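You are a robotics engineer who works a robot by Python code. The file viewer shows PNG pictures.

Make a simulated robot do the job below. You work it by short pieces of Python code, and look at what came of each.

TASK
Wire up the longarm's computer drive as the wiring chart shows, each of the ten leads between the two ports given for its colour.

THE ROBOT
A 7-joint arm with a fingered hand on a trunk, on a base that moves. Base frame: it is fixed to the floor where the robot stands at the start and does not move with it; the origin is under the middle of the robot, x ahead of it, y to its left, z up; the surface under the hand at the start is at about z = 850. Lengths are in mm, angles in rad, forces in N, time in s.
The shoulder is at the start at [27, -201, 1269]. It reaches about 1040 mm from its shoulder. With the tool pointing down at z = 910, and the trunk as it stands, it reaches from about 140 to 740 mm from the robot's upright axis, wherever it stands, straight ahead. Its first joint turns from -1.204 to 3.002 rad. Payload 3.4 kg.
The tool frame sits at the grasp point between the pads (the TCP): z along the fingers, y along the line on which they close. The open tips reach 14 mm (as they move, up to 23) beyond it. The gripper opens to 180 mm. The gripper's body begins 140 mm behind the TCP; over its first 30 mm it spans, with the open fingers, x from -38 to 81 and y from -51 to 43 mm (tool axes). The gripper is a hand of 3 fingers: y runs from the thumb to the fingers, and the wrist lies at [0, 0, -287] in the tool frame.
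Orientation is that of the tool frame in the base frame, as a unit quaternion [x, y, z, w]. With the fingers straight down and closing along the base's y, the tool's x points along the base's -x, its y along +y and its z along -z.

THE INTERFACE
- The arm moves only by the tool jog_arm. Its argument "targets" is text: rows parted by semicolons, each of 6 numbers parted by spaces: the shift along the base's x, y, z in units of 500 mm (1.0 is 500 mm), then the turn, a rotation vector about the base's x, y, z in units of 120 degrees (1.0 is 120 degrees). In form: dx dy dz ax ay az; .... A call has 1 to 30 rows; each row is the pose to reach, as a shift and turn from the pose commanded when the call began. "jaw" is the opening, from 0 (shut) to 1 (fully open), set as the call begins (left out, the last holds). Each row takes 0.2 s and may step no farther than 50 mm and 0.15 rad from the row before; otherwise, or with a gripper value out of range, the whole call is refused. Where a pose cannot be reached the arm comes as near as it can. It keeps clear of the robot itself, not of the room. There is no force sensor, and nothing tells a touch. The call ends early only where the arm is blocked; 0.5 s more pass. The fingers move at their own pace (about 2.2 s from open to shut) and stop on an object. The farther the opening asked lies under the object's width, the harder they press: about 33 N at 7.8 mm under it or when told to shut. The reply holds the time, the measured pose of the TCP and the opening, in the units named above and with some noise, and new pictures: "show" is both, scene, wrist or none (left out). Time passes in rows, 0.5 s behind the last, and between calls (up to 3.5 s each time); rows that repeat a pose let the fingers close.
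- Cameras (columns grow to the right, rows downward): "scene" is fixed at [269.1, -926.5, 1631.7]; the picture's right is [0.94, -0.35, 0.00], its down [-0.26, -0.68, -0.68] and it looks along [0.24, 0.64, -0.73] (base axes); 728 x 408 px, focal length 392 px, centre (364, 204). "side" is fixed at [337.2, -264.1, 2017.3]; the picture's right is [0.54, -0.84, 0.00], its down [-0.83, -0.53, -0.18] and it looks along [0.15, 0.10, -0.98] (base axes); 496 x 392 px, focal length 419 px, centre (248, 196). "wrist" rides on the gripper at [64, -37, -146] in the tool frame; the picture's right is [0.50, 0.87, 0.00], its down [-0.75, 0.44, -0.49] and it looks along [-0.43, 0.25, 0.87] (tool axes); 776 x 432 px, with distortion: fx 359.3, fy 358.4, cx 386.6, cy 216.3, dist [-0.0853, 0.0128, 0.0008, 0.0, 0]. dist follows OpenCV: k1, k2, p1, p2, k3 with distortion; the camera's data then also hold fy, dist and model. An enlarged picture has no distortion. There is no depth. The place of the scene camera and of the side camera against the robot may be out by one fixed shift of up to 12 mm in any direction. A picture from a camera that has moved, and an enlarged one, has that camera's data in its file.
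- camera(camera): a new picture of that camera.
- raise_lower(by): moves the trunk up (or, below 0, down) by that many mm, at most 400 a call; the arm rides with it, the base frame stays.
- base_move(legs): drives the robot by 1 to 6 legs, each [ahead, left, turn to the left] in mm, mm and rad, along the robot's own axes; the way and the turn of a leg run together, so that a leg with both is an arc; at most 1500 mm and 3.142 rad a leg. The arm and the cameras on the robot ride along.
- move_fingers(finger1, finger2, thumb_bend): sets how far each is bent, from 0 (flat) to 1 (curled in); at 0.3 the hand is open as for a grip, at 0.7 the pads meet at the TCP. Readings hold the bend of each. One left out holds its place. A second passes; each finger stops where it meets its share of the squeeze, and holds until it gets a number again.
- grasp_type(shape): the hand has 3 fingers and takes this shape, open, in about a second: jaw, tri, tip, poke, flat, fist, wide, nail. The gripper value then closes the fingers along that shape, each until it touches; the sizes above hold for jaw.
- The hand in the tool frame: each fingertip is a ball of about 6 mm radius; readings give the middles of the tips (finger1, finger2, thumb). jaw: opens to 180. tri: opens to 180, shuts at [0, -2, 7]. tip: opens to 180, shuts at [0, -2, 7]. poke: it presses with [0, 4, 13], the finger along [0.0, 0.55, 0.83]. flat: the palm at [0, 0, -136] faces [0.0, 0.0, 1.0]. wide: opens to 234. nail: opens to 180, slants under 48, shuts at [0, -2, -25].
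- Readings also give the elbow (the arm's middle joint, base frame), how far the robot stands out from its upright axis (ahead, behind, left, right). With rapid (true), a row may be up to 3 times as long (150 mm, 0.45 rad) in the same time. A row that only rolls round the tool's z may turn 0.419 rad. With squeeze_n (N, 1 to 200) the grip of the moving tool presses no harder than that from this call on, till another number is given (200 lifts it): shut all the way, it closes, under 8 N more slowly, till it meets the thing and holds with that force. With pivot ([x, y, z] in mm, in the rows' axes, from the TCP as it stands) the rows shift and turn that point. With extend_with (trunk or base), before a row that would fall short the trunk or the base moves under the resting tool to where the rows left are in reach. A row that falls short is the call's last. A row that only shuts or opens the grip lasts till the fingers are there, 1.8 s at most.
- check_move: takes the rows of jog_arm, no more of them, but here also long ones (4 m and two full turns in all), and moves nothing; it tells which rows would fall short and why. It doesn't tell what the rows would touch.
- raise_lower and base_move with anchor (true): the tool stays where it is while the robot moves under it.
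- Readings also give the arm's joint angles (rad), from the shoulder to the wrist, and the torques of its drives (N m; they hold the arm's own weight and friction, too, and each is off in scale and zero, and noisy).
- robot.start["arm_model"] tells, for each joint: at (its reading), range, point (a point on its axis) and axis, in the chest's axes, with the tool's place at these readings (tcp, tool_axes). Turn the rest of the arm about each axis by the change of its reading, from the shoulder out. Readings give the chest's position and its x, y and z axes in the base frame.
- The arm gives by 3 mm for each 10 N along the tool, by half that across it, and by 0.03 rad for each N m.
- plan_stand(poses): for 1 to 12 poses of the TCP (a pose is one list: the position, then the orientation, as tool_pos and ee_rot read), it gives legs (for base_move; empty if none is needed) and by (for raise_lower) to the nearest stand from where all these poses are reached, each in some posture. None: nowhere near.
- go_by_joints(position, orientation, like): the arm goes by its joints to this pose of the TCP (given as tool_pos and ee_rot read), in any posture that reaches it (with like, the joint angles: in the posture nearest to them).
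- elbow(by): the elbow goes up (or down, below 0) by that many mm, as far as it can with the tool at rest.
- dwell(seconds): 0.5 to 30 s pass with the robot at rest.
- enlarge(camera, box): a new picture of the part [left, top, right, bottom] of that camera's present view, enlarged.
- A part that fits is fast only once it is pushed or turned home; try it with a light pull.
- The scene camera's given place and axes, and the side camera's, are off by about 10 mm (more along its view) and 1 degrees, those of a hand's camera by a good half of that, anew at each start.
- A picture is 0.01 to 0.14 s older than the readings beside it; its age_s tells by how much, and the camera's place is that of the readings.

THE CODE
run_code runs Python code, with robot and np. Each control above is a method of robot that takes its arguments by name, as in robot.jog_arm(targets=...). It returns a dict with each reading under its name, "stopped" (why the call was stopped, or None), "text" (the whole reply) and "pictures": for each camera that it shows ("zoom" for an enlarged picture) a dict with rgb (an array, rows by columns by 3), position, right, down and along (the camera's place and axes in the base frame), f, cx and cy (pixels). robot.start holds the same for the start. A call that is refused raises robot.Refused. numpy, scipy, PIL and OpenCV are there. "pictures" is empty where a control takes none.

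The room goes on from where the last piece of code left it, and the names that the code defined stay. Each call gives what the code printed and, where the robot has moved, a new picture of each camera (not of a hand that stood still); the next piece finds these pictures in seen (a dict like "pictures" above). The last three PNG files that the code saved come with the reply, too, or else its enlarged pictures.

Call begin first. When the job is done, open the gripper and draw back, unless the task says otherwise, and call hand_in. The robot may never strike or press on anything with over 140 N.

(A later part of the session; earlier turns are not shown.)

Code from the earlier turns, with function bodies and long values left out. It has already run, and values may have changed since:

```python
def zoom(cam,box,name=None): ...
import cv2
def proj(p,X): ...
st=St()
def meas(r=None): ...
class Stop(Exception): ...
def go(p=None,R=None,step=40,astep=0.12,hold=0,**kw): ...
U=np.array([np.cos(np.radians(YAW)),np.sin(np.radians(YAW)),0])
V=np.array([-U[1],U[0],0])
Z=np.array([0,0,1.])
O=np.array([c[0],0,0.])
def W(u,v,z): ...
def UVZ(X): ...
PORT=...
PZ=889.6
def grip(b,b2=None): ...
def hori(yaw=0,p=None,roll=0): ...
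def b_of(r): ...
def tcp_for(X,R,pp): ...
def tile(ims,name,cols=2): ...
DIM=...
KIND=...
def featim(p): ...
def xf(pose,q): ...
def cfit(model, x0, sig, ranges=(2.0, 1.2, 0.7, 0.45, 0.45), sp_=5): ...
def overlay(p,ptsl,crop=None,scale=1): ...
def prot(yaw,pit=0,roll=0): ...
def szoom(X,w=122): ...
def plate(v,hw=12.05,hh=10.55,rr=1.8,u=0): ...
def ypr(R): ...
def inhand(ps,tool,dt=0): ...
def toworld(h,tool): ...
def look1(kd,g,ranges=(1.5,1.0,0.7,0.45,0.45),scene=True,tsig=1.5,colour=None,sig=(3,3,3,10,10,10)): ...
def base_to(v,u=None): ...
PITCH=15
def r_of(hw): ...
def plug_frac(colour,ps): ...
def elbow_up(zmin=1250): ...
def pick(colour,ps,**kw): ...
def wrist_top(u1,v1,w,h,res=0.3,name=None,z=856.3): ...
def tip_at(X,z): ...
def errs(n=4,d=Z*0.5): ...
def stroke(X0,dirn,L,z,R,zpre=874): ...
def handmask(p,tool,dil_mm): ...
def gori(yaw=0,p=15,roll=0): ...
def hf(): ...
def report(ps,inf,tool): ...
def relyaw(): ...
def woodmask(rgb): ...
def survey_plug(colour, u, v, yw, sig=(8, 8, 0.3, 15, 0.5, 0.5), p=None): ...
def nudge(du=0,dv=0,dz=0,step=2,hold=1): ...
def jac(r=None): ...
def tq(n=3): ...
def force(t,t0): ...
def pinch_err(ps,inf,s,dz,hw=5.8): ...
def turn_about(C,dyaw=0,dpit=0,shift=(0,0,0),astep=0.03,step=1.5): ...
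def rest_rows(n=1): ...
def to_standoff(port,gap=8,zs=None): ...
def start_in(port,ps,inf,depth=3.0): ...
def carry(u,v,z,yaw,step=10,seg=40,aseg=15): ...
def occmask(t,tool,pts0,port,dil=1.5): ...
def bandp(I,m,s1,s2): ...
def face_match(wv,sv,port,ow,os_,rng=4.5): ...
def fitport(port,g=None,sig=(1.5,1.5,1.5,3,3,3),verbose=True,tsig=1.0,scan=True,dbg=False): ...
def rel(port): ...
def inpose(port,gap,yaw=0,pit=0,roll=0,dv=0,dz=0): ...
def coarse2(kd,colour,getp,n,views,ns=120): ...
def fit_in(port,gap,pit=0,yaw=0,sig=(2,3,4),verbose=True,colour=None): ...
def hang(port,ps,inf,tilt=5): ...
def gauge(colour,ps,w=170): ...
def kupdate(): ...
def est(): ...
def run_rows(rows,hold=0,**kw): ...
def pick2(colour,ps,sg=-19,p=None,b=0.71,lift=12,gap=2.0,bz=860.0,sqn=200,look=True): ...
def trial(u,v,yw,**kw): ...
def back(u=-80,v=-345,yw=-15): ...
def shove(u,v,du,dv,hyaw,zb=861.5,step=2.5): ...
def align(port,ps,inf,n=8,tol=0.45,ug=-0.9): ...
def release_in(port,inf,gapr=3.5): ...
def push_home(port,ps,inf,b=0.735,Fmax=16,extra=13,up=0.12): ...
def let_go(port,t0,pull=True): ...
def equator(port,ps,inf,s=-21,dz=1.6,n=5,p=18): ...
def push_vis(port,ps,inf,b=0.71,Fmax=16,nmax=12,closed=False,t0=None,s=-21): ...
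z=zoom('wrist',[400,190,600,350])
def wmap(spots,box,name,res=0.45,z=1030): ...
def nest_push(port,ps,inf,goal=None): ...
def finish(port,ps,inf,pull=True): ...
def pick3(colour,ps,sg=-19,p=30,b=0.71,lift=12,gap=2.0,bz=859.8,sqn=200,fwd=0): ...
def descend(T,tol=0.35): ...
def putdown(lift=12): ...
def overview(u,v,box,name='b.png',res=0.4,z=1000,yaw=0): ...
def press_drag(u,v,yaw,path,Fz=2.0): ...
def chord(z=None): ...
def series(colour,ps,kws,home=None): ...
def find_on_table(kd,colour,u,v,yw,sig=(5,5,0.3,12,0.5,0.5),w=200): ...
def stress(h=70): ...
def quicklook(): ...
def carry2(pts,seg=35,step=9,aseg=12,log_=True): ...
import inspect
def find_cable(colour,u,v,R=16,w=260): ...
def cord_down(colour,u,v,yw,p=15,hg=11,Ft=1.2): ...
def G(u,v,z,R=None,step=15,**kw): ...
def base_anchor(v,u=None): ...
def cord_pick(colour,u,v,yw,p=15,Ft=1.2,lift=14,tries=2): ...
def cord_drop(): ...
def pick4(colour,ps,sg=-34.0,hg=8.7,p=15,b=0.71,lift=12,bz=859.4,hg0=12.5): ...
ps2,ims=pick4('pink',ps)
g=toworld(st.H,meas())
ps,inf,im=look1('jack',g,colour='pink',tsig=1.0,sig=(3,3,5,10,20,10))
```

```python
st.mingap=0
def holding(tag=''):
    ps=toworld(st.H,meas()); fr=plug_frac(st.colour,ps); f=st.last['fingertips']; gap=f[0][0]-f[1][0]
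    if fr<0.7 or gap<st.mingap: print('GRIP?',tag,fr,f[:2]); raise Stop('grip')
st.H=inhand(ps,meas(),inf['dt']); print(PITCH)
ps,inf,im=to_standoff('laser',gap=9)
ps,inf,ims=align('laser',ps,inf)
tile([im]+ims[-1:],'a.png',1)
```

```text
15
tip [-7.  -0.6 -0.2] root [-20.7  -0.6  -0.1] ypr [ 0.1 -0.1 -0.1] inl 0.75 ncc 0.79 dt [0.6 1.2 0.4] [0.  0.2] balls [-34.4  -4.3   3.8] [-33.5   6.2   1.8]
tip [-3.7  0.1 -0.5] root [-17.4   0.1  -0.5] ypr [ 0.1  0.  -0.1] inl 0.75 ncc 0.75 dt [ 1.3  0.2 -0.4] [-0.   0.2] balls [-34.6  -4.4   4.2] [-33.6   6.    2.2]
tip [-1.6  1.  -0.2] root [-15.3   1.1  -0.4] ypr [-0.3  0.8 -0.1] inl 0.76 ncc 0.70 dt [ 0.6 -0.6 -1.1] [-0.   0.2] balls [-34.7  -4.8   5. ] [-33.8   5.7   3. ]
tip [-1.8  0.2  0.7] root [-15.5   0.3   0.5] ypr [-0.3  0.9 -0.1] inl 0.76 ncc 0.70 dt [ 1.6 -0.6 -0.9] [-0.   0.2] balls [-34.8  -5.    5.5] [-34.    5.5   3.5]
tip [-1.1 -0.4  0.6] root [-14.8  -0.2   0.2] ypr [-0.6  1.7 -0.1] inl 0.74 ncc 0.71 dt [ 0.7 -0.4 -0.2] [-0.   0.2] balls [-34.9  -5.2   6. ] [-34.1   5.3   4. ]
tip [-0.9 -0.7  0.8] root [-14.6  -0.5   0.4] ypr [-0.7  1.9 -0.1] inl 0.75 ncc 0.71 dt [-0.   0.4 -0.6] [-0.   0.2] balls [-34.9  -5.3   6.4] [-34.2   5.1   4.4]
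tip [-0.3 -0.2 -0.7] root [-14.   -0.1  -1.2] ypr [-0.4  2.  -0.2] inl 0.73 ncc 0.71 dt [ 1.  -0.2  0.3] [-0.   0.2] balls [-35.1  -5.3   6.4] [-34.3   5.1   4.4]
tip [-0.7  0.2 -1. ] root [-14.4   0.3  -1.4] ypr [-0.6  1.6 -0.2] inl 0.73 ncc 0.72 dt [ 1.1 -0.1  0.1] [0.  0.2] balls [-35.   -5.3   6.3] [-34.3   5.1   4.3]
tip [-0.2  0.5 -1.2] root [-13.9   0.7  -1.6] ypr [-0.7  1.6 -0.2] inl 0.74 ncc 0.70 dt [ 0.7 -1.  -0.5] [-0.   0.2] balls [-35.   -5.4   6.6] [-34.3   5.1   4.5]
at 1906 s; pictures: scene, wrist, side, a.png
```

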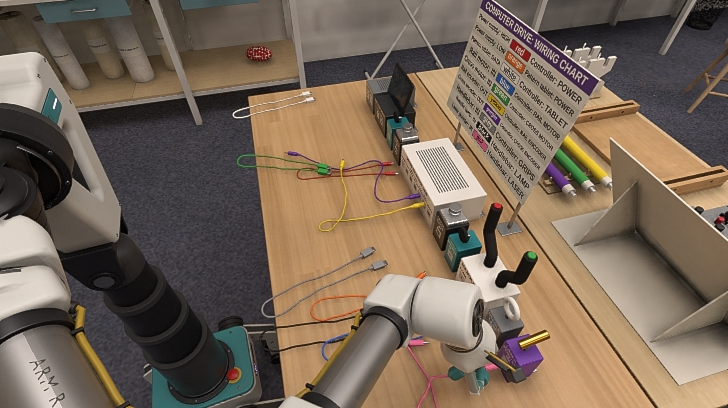

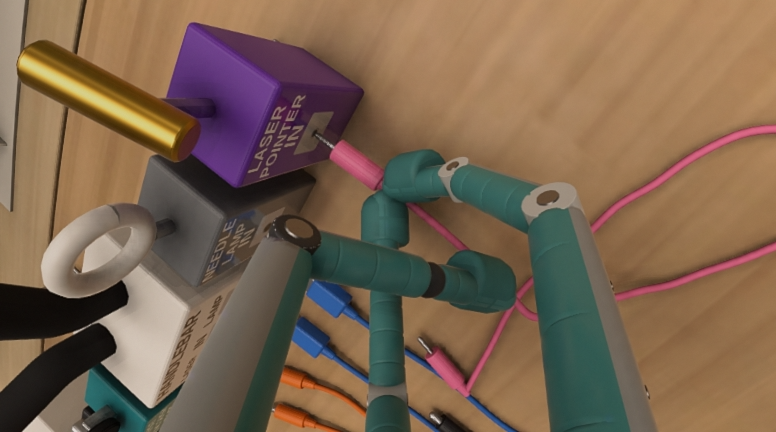

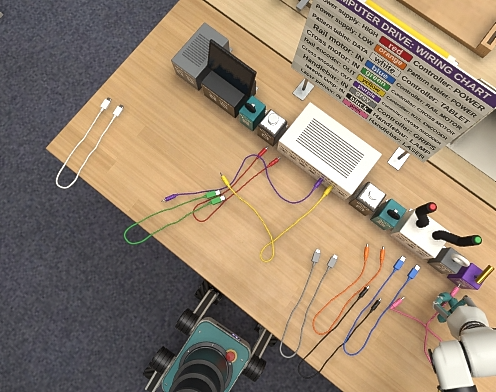

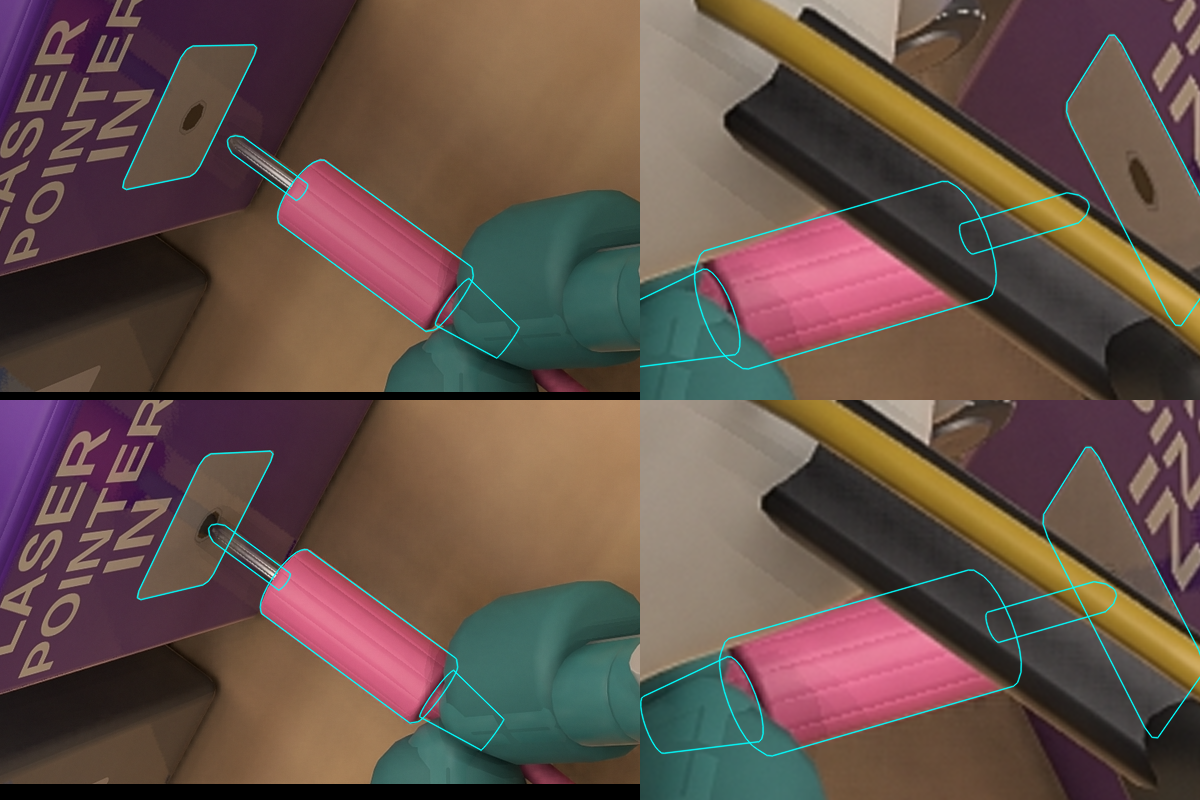

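```python
nudge(-3,0,0)
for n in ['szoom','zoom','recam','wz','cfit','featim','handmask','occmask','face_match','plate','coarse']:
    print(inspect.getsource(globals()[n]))
s=seen['side']; c=proj(s,W(-10,-746.7,889.6)[None])[0]; print(c)
z=zoom('side',[c[0]-41,c[1]-32,min(496,c[0]+41),c[1]+32]); print(z['rgb'].shape,z['f'])
tile([cv2.resize(z['rgb'],None,fx=2,fy=2,interpolation=cv2.INTER_CUBIC)],'a.png',1)
```

```text
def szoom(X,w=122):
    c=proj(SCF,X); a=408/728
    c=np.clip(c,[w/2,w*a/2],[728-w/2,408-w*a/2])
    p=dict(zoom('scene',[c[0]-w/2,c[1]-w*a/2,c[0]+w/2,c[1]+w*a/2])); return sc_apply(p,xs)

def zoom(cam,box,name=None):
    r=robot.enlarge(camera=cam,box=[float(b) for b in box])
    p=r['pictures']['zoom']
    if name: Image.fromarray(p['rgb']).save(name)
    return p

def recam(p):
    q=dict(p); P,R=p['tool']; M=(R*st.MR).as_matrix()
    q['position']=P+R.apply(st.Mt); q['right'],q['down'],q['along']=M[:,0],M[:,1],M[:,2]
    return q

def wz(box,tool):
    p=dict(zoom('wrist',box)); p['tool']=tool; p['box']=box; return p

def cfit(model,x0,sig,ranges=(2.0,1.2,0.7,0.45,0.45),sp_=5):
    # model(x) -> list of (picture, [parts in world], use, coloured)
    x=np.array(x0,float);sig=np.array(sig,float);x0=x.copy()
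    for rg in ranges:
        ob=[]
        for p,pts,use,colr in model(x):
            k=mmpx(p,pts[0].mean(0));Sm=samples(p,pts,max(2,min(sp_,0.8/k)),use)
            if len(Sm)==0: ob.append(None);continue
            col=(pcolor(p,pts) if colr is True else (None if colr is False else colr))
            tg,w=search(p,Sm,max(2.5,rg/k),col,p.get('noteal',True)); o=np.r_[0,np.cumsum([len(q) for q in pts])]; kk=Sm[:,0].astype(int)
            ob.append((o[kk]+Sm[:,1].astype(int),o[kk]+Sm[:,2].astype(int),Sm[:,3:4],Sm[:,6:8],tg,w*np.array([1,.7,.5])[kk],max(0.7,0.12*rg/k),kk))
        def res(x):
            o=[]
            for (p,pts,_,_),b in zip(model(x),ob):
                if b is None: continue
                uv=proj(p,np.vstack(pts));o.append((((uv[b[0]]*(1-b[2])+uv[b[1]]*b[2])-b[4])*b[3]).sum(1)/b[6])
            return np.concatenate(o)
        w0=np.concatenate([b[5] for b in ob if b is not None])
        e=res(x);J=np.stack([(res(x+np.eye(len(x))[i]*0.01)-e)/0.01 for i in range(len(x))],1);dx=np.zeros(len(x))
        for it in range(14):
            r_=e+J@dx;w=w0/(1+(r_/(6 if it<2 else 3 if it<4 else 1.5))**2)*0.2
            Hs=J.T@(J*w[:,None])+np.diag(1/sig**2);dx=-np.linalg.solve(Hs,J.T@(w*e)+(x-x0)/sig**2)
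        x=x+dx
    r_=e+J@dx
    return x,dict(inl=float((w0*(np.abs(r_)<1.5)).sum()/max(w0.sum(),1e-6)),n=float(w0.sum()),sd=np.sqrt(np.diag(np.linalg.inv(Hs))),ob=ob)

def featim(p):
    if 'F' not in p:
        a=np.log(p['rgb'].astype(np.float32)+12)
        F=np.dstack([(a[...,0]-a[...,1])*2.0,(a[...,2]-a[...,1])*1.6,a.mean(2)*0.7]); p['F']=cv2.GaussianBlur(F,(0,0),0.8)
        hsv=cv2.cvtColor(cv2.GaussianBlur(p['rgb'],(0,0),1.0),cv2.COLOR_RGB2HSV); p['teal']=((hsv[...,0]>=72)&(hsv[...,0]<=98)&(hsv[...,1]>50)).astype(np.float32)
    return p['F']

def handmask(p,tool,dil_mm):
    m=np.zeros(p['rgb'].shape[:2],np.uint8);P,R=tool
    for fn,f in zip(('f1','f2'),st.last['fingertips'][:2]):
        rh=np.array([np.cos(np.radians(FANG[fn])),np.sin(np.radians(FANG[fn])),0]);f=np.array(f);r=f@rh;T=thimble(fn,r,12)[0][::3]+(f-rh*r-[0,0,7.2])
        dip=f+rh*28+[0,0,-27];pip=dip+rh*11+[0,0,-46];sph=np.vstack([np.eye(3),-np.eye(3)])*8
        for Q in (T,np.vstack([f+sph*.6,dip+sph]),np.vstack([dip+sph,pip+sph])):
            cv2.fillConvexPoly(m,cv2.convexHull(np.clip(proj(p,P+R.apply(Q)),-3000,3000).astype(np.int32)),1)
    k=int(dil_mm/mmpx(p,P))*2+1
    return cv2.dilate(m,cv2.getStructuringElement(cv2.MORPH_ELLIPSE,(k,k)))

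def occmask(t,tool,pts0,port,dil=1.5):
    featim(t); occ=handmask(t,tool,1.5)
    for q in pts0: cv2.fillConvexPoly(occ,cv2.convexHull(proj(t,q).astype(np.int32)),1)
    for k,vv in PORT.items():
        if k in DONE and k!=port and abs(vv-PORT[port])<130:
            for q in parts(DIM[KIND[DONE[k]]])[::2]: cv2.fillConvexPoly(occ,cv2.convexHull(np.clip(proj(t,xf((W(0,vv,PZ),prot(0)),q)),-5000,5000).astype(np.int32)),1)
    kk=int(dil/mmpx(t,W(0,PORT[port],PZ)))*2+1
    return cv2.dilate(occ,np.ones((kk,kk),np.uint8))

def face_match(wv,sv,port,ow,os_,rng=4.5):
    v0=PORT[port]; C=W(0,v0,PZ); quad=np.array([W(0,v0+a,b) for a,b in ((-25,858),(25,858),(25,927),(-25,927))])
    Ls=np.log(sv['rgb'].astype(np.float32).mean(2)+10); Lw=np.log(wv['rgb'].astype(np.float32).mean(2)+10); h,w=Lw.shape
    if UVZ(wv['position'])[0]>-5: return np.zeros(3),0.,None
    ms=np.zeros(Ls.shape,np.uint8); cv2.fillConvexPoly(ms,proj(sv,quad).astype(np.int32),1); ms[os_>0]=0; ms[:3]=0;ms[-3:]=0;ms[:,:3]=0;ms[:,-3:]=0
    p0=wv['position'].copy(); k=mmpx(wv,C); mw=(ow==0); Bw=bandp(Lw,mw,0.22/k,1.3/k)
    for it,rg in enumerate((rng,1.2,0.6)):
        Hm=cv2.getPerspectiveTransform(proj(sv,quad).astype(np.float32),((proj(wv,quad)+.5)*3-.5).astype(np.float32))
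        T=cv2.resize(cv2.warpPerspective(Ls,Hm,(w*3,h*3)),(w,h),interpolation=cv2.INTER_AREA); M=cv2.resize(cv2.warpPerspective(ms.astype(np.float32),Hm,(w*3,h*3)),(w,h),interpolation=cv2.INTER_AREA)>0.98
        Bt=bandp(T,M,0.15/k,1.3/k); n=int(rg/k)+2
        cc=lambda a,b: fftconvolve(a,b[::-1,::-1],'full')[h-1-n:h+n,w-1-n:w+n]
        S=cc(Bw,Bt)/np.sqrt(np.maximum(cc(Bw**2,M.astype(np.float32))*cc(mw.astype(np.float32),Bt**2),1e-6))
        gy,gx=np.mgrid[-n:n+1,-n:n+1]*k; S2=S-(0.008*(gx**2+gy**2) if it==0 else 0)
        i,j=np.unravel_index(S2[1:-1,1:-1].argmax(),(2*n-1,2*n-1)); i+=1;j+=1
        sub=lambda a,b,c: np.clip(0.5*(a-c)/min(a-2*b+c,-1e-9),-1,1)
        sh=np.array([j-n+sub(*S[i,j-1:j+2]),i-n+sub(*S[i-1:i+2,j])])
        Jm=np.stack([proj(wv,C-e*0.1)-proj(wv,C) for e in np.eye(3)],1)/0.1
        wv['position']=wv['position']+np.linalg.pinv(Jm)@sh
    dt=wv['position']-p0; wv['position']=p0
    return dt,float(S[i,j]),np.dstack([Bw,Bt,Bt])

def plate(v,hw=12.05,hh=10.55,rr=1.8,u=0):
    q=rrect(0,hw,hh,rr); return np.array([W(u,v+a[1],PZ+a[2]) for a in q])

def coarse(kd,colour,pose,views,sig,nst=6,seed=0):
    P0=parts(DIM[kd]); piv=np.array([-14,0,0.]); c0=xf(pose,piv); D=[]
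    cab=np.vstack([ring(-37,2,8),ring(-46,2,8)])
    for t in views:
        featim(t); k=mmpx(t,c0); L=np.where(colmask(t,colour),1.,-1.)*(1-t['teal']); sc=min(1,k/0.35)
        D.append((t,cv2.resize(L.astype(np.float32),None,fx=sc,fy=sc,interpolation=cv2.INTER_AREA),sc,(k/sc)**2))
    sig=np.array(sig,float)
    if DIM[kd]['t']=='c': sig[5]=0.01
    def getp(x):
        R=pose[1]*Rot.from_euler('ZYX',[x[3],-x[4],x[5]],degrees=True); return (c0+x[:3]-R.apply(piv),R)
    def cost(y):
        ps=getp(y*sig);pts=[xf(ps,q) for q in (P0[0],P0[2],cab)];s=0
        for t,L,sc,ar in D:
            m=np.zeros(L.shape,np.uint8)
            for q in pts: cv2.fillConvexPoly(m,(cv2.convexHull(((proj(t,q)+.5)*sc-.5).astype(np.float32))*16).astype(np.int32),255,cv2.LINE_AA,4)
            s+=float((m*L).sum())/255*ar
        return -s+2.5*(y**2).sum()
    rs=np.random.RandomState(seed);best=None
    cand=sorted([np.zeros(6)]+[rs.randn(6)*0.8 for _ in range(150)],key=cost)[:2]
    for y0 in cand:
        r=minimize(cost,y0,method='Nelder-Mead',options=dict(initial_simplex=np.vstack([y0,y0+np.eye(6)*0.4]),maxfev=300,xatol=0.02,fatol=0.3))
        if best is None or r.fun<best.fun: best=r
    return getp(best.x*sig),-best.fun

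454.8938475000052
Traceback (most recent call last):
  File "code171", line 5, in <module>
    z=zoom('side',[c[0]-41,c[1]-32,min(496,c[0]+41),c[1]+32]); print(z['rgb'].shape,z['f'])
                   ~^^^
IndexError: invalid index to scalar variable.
at 1906 s; pictures: scene, wrist, side
```

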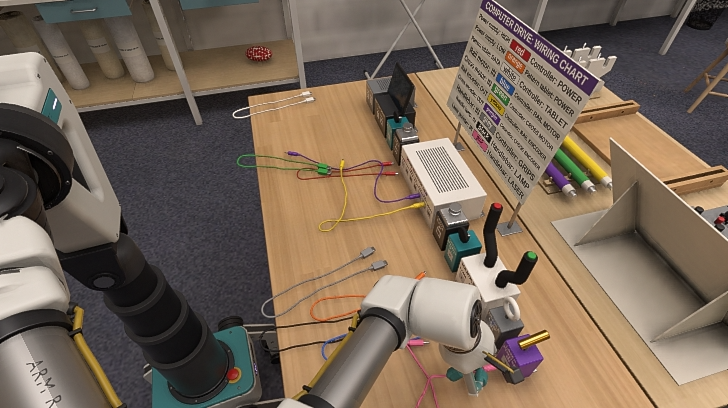

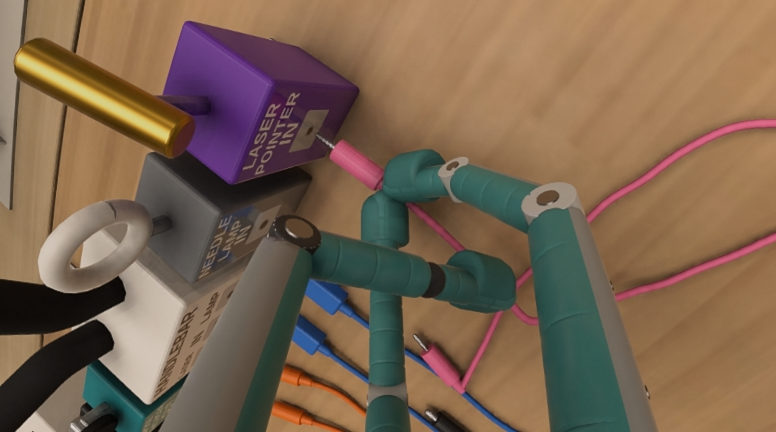

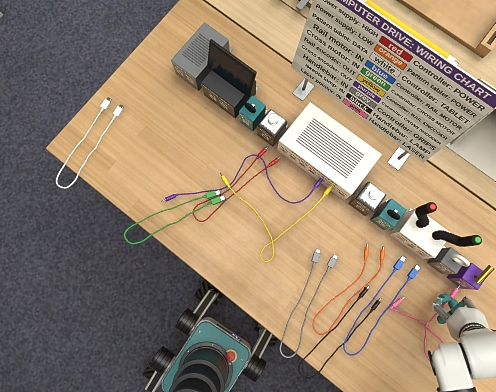

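```python
SIDE=dict(seen['side'])
def dzoom(X,w=83):
    c=proj(SIDE,X); a=392/496; c=np.clip(c,[w/2,w*a/2],[496-w/2,392-w*a/2])
    p=dict(zoom('side',[c[0]-w/2,c[1]-w*a/2,c[0]+w/2,c[1]+w*a/2])); p['position']=np.array(p['position'],float); return p
z=dzoom(W(-10,-746.7,889.6)); print(z['rgb'].shape,z['f'])
z2=dzoom(W(-10,-746.7,889.6),40)
tile([overlay(z,[plate(PORT[k]) for k in ('laser','lamp')],(780,780),3),overlay(z2,[plate(PORT[k]) for k in ('laser',)],(780,780),2)],'a.png',2)
```

```text
(392, 496, 3) 2502.8
at 1906 s; pictures: a.png
```

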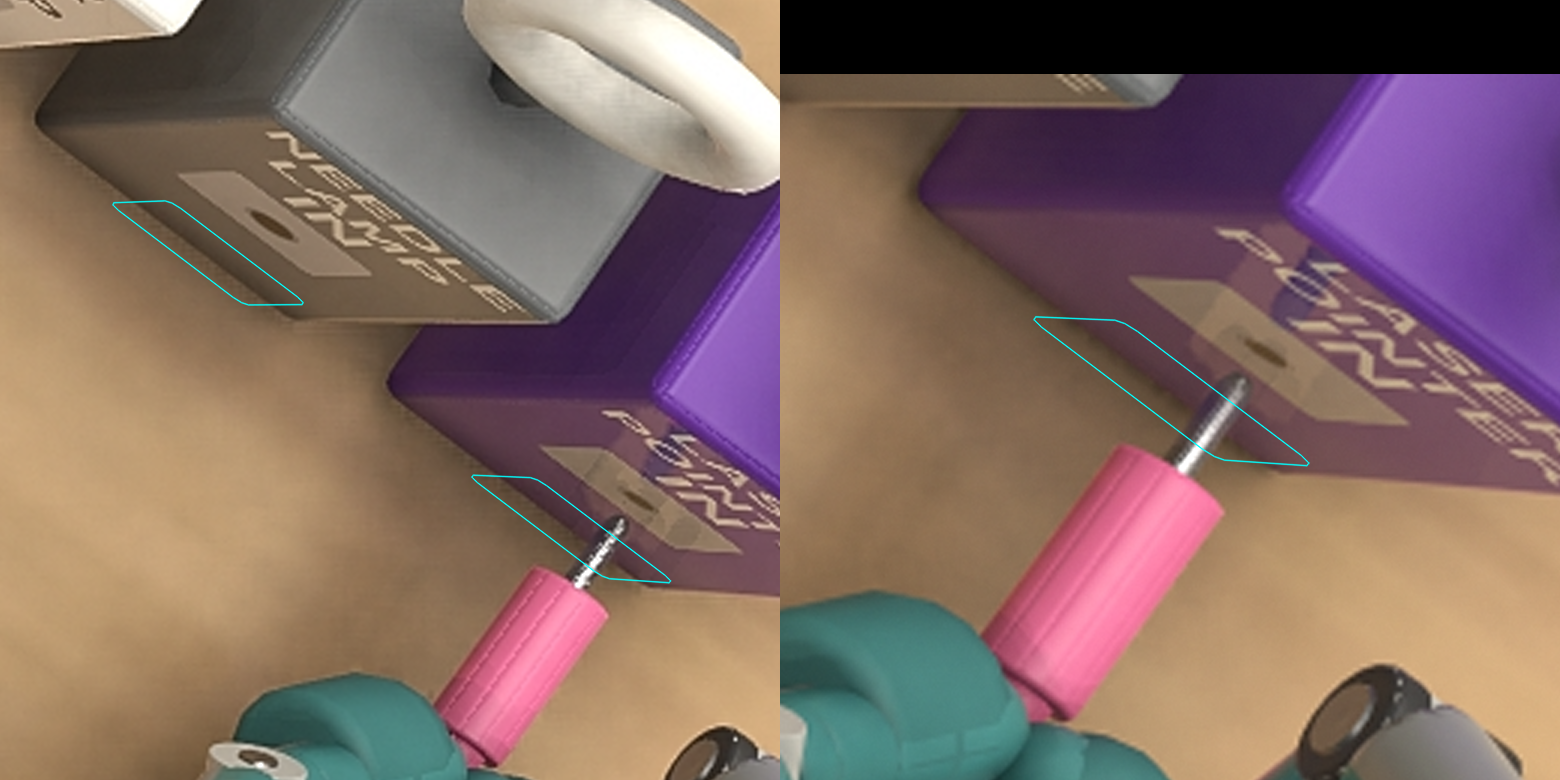

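```python
szoom_scene=szoom; st.cam='scene'; st.doff={}
def dz_cal(port,z=None,y0=None):
    z=z or dzoom(W(0,PORT[port],PZ),56); featim(z); s0=z['position'].copy(); s2=dict(z); s2['teal']=z['teal']*0
    def m1(y):
        s2['position']=s0+y[0]*z['right']+y[1]*z['down']; return [(s2,[plate(PORT[port])],(0,),True)]
    if y0 is None:
        k=min(st.doff,key=lambda q:abs(PORT[q]-PORT[port])); y0=st.doff[k]
    y,i1=cfit(m1,np.array(y0,float),[2,2],(2.0,1.4,1.0,0.7,0.5)); m1(y); print(port,y.round(2),'inl %.2f n %.0f'%(i1['inl'],i1['n']))
    if i1['inl']>0.6: st.doff[port]=y
    return overlay(s2,[plate(PORT[port])],(380,300),2)
ims=[dz_cal('lamp',y0=[-11.2,4.8])]
for k in ['laser','h_lamp','h_in','h_laser','crossenc','crossmot','c_grips','c_railmot','c_crossmot','c_tablet','c_power','railmot','railenc','tab_data','tab_power','ps_high','ps_low']: ims.append(dz_cal(k))
tile(ims,'a.png',5)
```

```text
lamp [-9.96  4.3 ] inl 1.00 n 78
laser [-10.28   4.35] inl 1.00 n 99
h_lamp [-10.92   4.55] inl 0.55 n 54
h_in [-9.31  4.4 ] inl 0.75 n 43
h_laser [-10.36   4.72] inl 0.58 n 51
crossenc [-8.34  4.57] inl 1.00 n 81
crossmot [-7.87  4.65] inl 0.97 n 78
c_grips [-7.51  4.71] inl 0.68 n 39
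c_railmot [-7.03  4.5 ] inl 0.94 n 33
c_crossmot [-6.77  4.57] inl 0.94 n 34
c_tablet [-6.64  4.53] inl 0.86 n 36
c_power [-6.54  4.47] inl 0.77 n 37
railmot [-6.1   4.45] inl 0.99 n 75
railenc [-5.82  4.27] inl 1.00 n 77
tab_data [-5.5   4.16] inl 1.00 n 79
tab_power [-5.5   4.02] inl 1.00 n 80
ps_high [-5.42  3.65] inl 1.00 n 69
ps_low [-5.32  3.54] inl 0.99 n 72
at 1906 s; pictures: a.png
```

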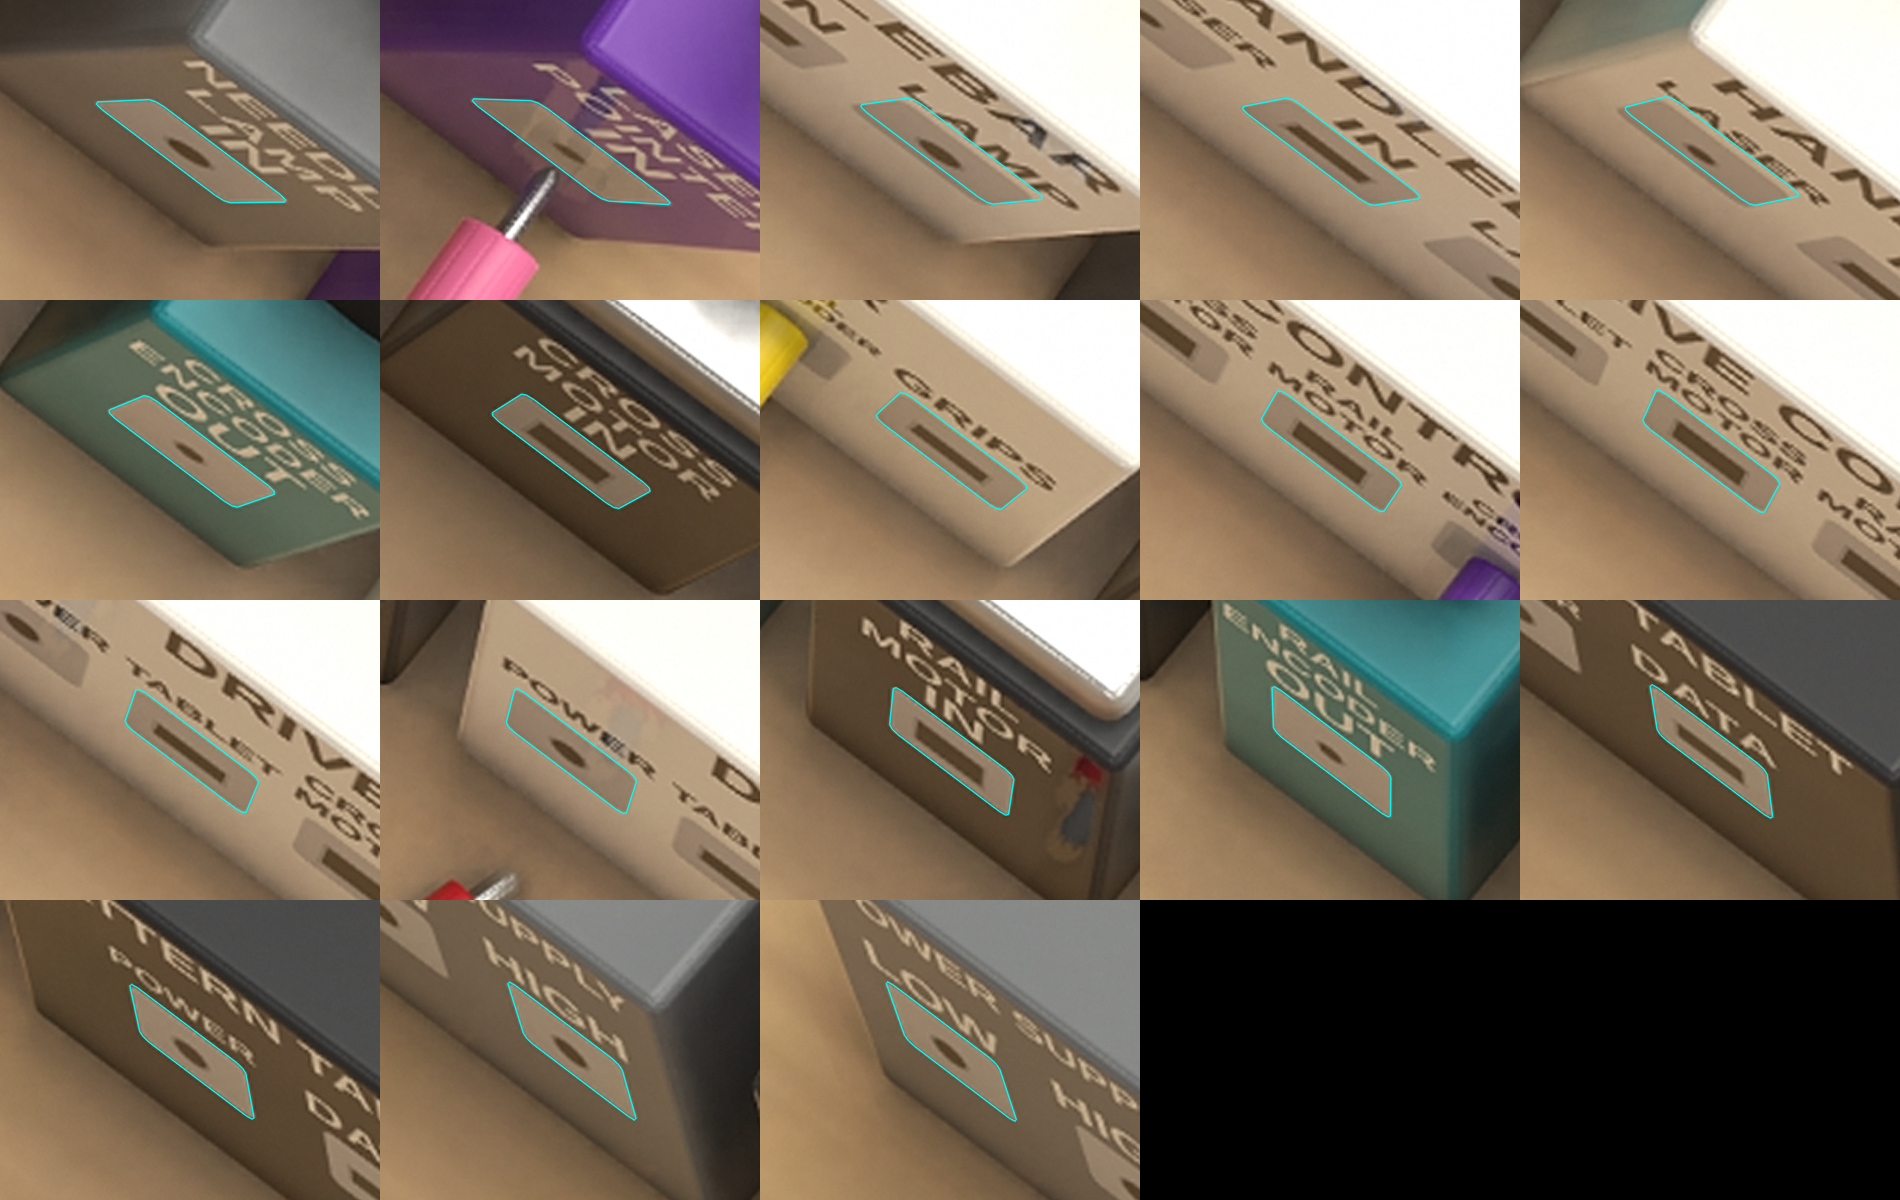

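```python
ks=sorted([k for k in st.doff if k not in('h_in','c_grips')],key=lambda k:PORT[k]); DV=[PORT[k] for k in ks]; DO=np.array([st.doff[k] for k in ks])
soff_scene=st.soff
def szoom(X,w=None):
    if st.cam=='scene': return szoom_scene(X,w or 122)
    p=dzoom(X,(w or 122)*0.42); v=UVZ(X)[1]; y=[np.interp(v,DV,DO[:,i]) for i in (0,1)]
    p['position']=p['position']+y[0]*np.array(p['right'])+y[1]*np.array(p['down']); return p
def setcam(c):
    st.cam=c; st.soff=soff_scene if c=='scene' else {k:[0,0] for k in PORT}
setcam('side')
for k in range(2): ps,inf,im=fitport('laser',sig=(2,2,3,3,3,3),dbg=True)
tile([im],'a.png',1)
```

```text
tip [-3.4 -0.2 -1.7] root [-17.1  -0.1  -1.9] ypr [-0.6  1.1 -0.2] inl 0.91 ncc 0.75 dt [ 1.4  0.3 -0.6] [-0.1 -0.1] balls [-35.1  -5.5   6.8] [-34.3   5.    4.8]
tip [-3.4 -0.3 -1.4] root [-17.1  -0.1  -1.8] ypr [-0.7  1.5 -0.2] inl 0.91 ncc 0.76 dt [ 1.2  0.2 -0.2] [-0.1 -0.1] balls [-35.2  -5.7   7.3] [-34.4   4.8   5.3]
at 1906 s; pictures: a.png
```

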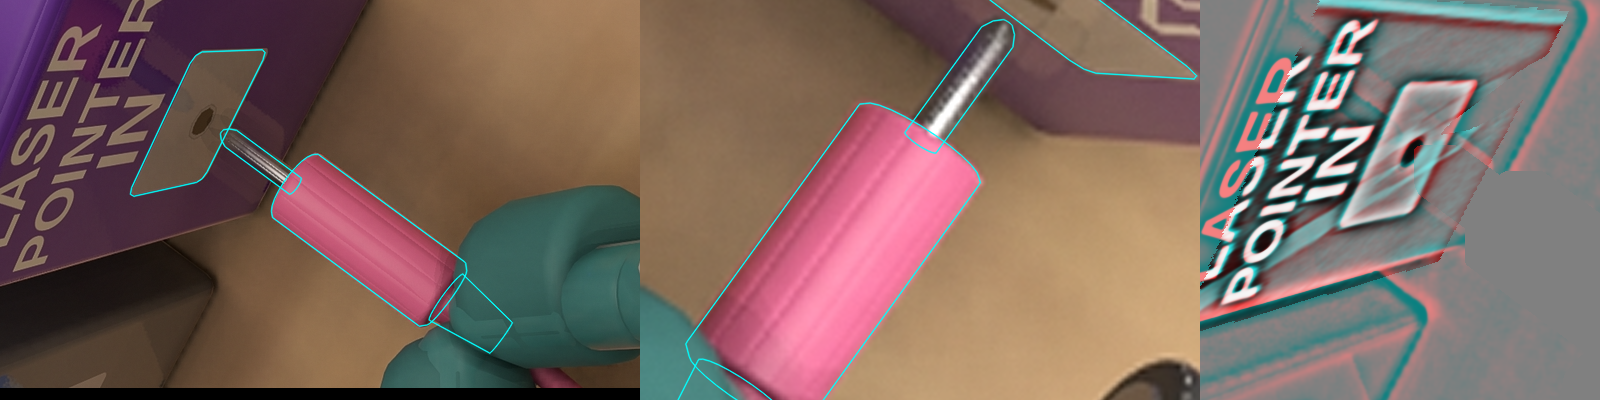

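```python
ps,inf,ims=align('laser',ps,inf,n=6)
t0=tq(3)
for k in range(3):
    t=inf['tip']; nudge(1.5,-0.5*t[1] if t[0]<0.5 else 0,-0.5*t[2] if t[0]<0.5 else 0,step=1); F=force(tq(2),t0)
    ps,inf,im=fitport('laser',sig=(1.5,.7,.7,2,2,2)); print('     F',F.round(1),st.last['fingertips'][:2]); ims.append(im)
    if F[0]>4: break
tile(ims[-2:],'a.png',1)
```

```text
tip [-3.4 -0.3 -1.4] root [-17.1  -0.1  -1.7] ypr [-0.7  1.4 -0.2] inl 0.90 ncc 0.76 dt [ 1.   0.  -0.2] [-0.  -0.1] balls [-35.3  -5.7   7.4] [-34.5   4.7   5.4]
tip [-2.5  0.9 -0. ] root [-16.2   1.1  -0.3] ypr [-0.7  1.  -0.2] inl 0.89 ncc 0.76 dt [ 0.8 -0.5 -0.2] [ 0.  -0.2] balls [-35.4  -5.8   7.3] [-34.6   4.7   5.3]
tip [-1.9  1.3  0.5] root [-15.6   1.5   0.2] ypr [-0.6  1.2 -0.2] inl 0.90 ncc 0.76 dt [ 0.5 -0.8 -0.2] [-0.1 -0.1] balls [-35.4  -5.8   7.5] [-34.6   4.6   5.5]
tip [-1.7 -0.2 -0.3] root [-15.4  -0.   -0.5] ypr [-0.5  1.  -0.2] inl 0.89 ncc 0.75 dt [1.2 0.7 0. ] [ 0.  -0.1] balls [-35.5  -5.8   7.6] [-34.7   4.6   5.6]
tip [-0.3 -0.5  0.4] root [-14.   -0.3   0.1] ypr [-0.6  1.1 -0.2] inl 0.91 ncc 0.75 dt [ 1.6 -0.3  0.5] [-0.1 -0.1] balls [-35.6  -5.9   7.7] [-34.8   4.6   5.7]
     F [ 0.2  0.2 -0.3] [[5.1, 1.2, 5.3], [-5.3, 0.9, 7.6]]
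tip [ 1.1 -0.6 -0.3] root [-12.6  -0.4  -0.6] ypr [-0.7  1.2 -0.2] inl 0.99 ncc 0.76 dt [ 0.1 -0.4 -0.4] [ 0.  -0.2] balls [-35.6  -6.    7.8] [-34.8   4.5   5.8]
     F [ 0.6  0.3 -0.8] [[5.1, 1.2, 5.3], [-5.3, 0.9, 7.6]]
tip [ 2.4 -0.2 -0.1] root [-11.2  -0.5  -0.5] ypr [ 1.1  1.7 -0.3] inl 0.98 ncc 0.75 dt [ 0.5  0.  -0.1] [-0.1 -0.1] balls [-35.5  -6.4   7.2] [-35.9   4.8   6.4]
     F [1.2 0.3 0.3] [[5.7, 1.8, 6.0], [-5.5, 2.5, 6.7]]
at 1913 s; pictures: scene, wrist, side, a.png
```

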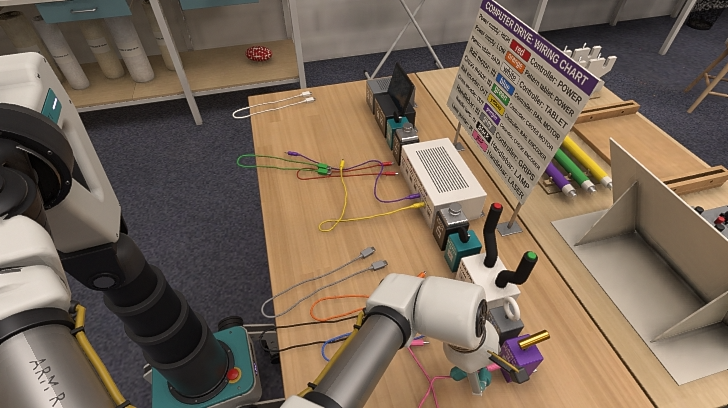

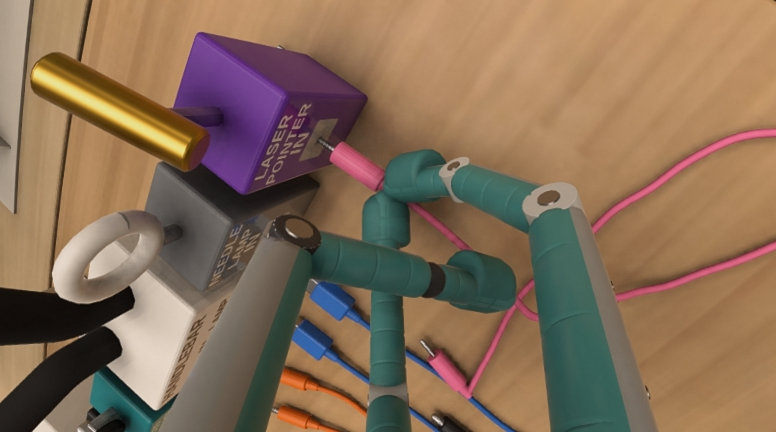

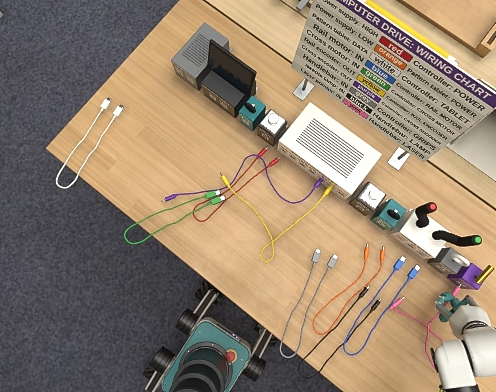

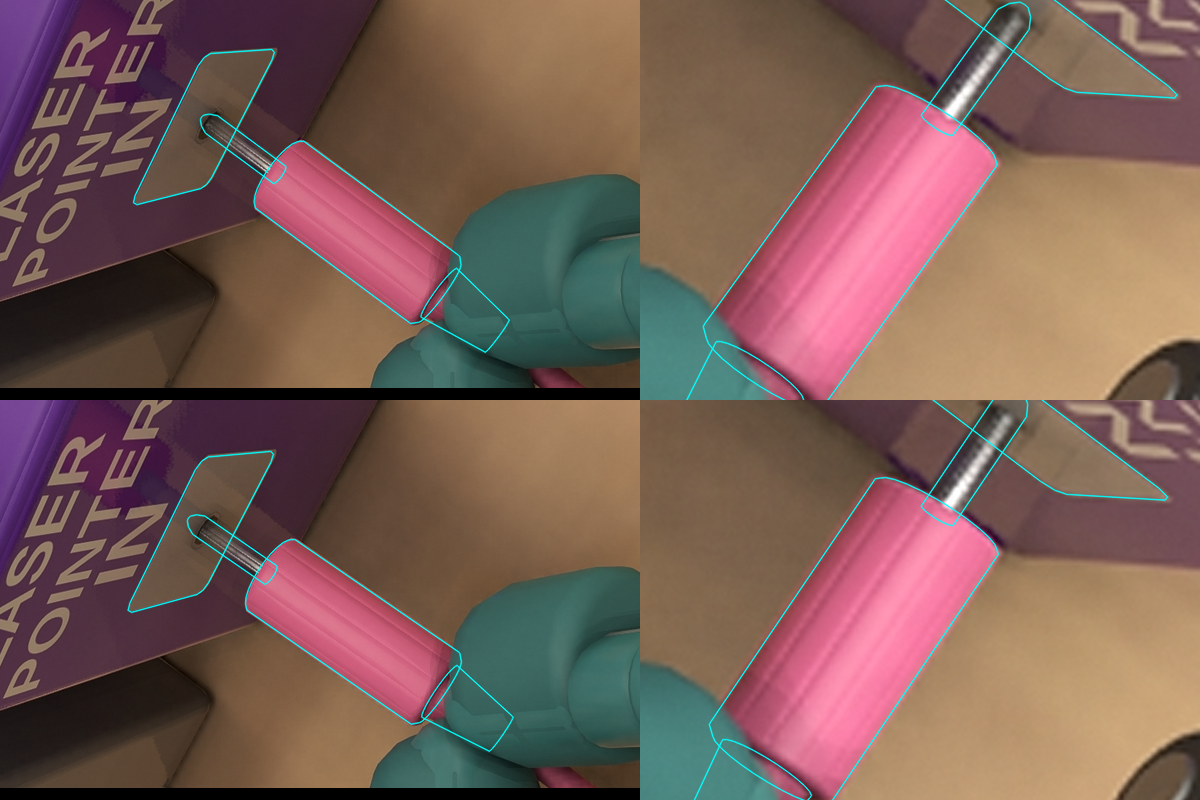

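```python
gap=13.7-inf['tip'][0]; y,pit,_=ypr(ps[1]); ims=[]
for k in range(9):
    L=gap+33
    nudge(1.8,L*np.radians(y)*0.6,L*np.radians(pit)*0.4,step=1); F=force(tq(2),t0); f=st.last['fingertips'][:2]
    ps,inf,im=fit_in('laser',gap-0.9,pit,y,sig=(1.2,2,3)); ims.append(im); print('     F',F.round(1),f)
    gap,pit,y=inf['gap'],inf['pit'],inf['yaw']
    if F[0]>14 or abs(pit)>7 or abs(y)>6 or gap<0.4: break
tile(ims[-2:],'a.png',1)
```

```text
gap 10.5 depth 3.2 yaw 0.4 pit 1.4 roll 0.0 off [-0.3 -0.1] inl 0.97 ncc 0.74 score 767 dt [0.6 0.  0.5] balls [-34.7  -6.    7.2] [-35.3   5.2   6.3]
     F [1.8 0.4 0.9] [[5.7, 1.8, 6.0], [-5.5, 2.5, 6.7]]
gap 9.9 depth 3.8 yaw 0.9 pit 1.9 roll 0.0 off [-0.4 -0.1] inl 0.98 ncc 0.73 score 769 dt [ 0.7 -1.   0.8] balls [-35.1  -5.8   8.6] [-34.3   4.3   7.5]
     F [ 4.2  0.2 -0.4] [[5.3, 2.5, 5.5], [-4.8, 2.1, 6.9]]
gap 9.7 depth 4.0 yaw 0.1 pit 1.9 roll 0.0 off [-0.4 -0.4] inl 0.95 ncc 0.75 score 772 dt [ 0.6 -1.6  1.1] balls [-35.   -7.5   9. ] [-34.2   4.1   8.5]
     F [ 4.2  0.  -0.3] [[6.8, 2.9, 6.0], [-4.8, 2.1, 6.9]]
gap 7.0 depth 6.7 yaw -1.2 pit 1.3 roll 0.0 off [-0.3 -0.4] inl 0.95 ncc 0.75 score 774 dt [ 0.5 -1.3  0.8] balls [-35.5  -5.7   9.5] [-35.3   4.5   7.3]
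     F [ 3.7  0.1 -0.3] [[5.0, 3.7, 5.4], [-5.2, 3.9, 7.6]]
gap 6.4 depth 7.3 yaw -0.3 pit 0.5 roll -0.0 off [-0.3 -0.1] inl 0.98 ncc 0.73 score 779 dt [-0.2 -0.7  1.1] balls [-35.4  -5.6   9.2] [-35.1   4.6   7. ]
     F [4.1 0.2 0.1] [[5.0, 3.7, 5.4], [-5.2, 3.9, 7.6]]
gap 6.1 depth 7.6 yaw -1.0 pit 2.6 roll -0.0 off [-0.3 -0.3] inl 0.96 ncc 0.70 score 716 dt [ 0.3 -0.2  0.1] balls [-30.1  -6.9   9.8] [-26.8   1.1  13.5]
     F [ 1.   1.6 -1.7] [[6.0, 3.0, 7.4], [-1.8, -1.6, 5.1]]
gap 6.0 depth 7.7 yaw -1.6 pit 4.0 roll 0.0 off [-0.2 -0.2] inl 0.97 ncc 0.66 score 473 dt [ 0.9 -0.9  0.7] balls [-30.2  -7.6   9.5] [-25.   -0.4  13.9]
     F [ 0.6  0.3 -1.1] [[5.1, 5.0, 7.6], [-1.8, -1.6, 5.1]]
gap 5.9 depth 7.8 yaw -1.3 pit 4.0 roll -0.0 off [-0.3 -0.2] inl 0.97 ncc 0.64 score 444 dt [ 0.7 -0.4  0.5] balls [-27.7  -8.8  11.3] [-24.3   1.6  15.4]
     F [-1.3  0.2  1.6] [[6.6, 4.2, 7.2], [-3.7, -0.7, 4.5]]
gap 5.9 depth 7.8 yaw -0.8 pit 3.5 roll -0.0 off [-0.3 -0.2] inl 0.97 ncc 0.62 score 392 dt [ 2.3 -0.1 -0.3] balls [-25.   -9.1  10.9] [-21.6   2.   13.3]
     F [0.7 0.2 0. ] [[6.6, 4.2, 7.2], [-4.4, -0.1, 6.1]]
at 1926 s; pictures: scene, wrist, side, a.png
```

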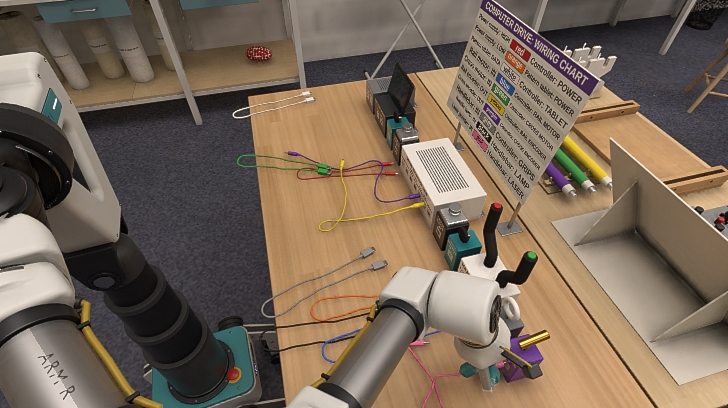

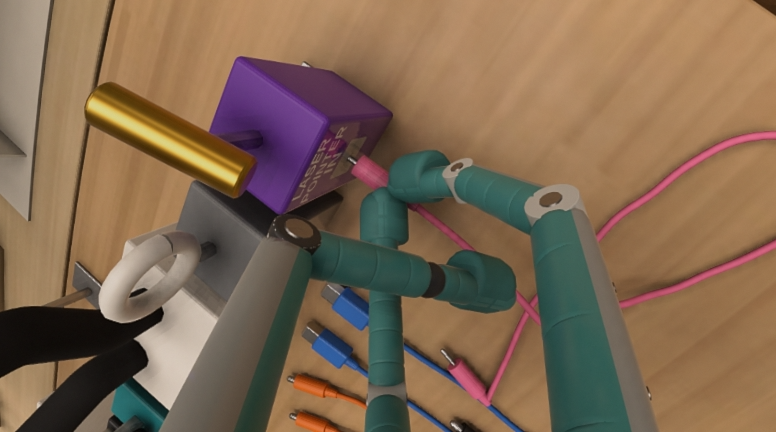

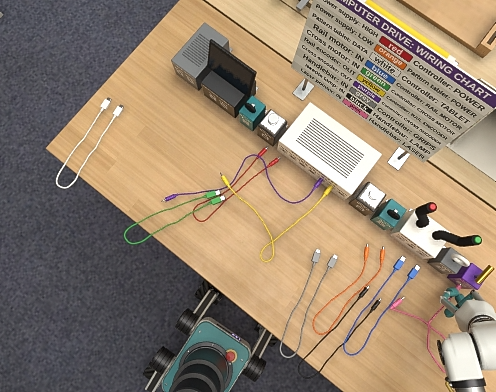

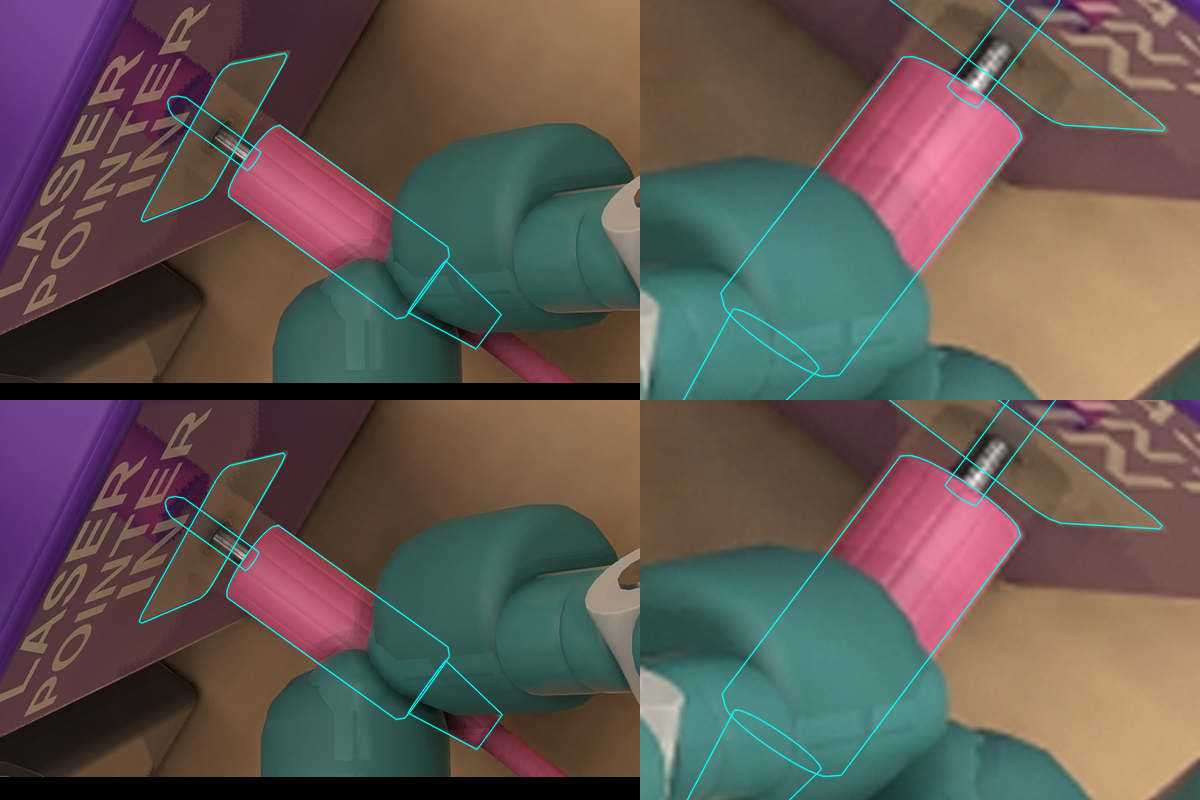

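```python
nudge(-3,0,2); grip(b_of(r_of(5.8)+3.5)); nudge(-10,0,0,step=4)
ps,inf,im=fit_in('laser',6,4,-1,sig=(1.2,2,3))
ps,inf,im1=equator('laser',ps,inf,s=-37,dz=0.5,p=18)
t0=tq(3); grip(0.71); print(st.last['fingertips'][:2],force(tq(2),t0).round(1))
ps,inf,im2=fit_in('laser',inf['gap'],inf['pit'],inf['yaw'],sig=(1,3,3))
tile([im1,im2],'a.png',1)
```

```text
gap 5.9 depth 7.8 yaw -0.8 pit 2.6 roll -0.0 off [-0.3 -0.3] inl 0.90 ncc 0.74 score 917 dt [ 1.  -0.5  0.3] balls [-42.7 -18.6  10.4] [-44.   11.7  10.2]
gap 6.0 depth 7.7 yaw -0.8 pit 2.8 roll -0.0 off [-0.4 -0.7] inl 0.89 ncc 0.75 score 919 dt [ 0.1 -1.2 -1. ] balls [-39.4 -15.3   1.6] [-39.8  15.    1.3]
gap 5.9 depth 7.8 yaw -0.8 pit 2.6 roll -0.0 off [-0.3 -0.3] inl 0.91 ncc 0.75 score 923 dt [-0.6 -0.3 -0.8] balls [-39.8 -15.6  -2. ] [-40.   14.7  -2.4]
gap 6.0 depth 7.7 yaw -0.7 pit 2.8 roll -0.0 off [-0.4 -0.6] inl 0.89 ncc 0.76 score 923 dt [-0.2  0.3 -0.6] balls [-39.3 -15.7  -1.1] [-39.7  14.6  -1.4]
  residual [ 0.1  0.  -0.1]
[[6.7, 0.9, 7.2], [-5.2, 1.4, 6.5]] [ 6.  -0.1 -0.8]
gap 5.9 depth 7.8 yaw -0.9 pit 1.6 roll 0.0 off [-0.2 -0.2] inl 0.96 ncc 0.71 score 872 dt [1.4 0.1 1.5] balls [-34.3  -6.7   0.9] [-35.1   5.2   1.3]
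at 1934 s; pictures: scene, wrist, side, a.png
```

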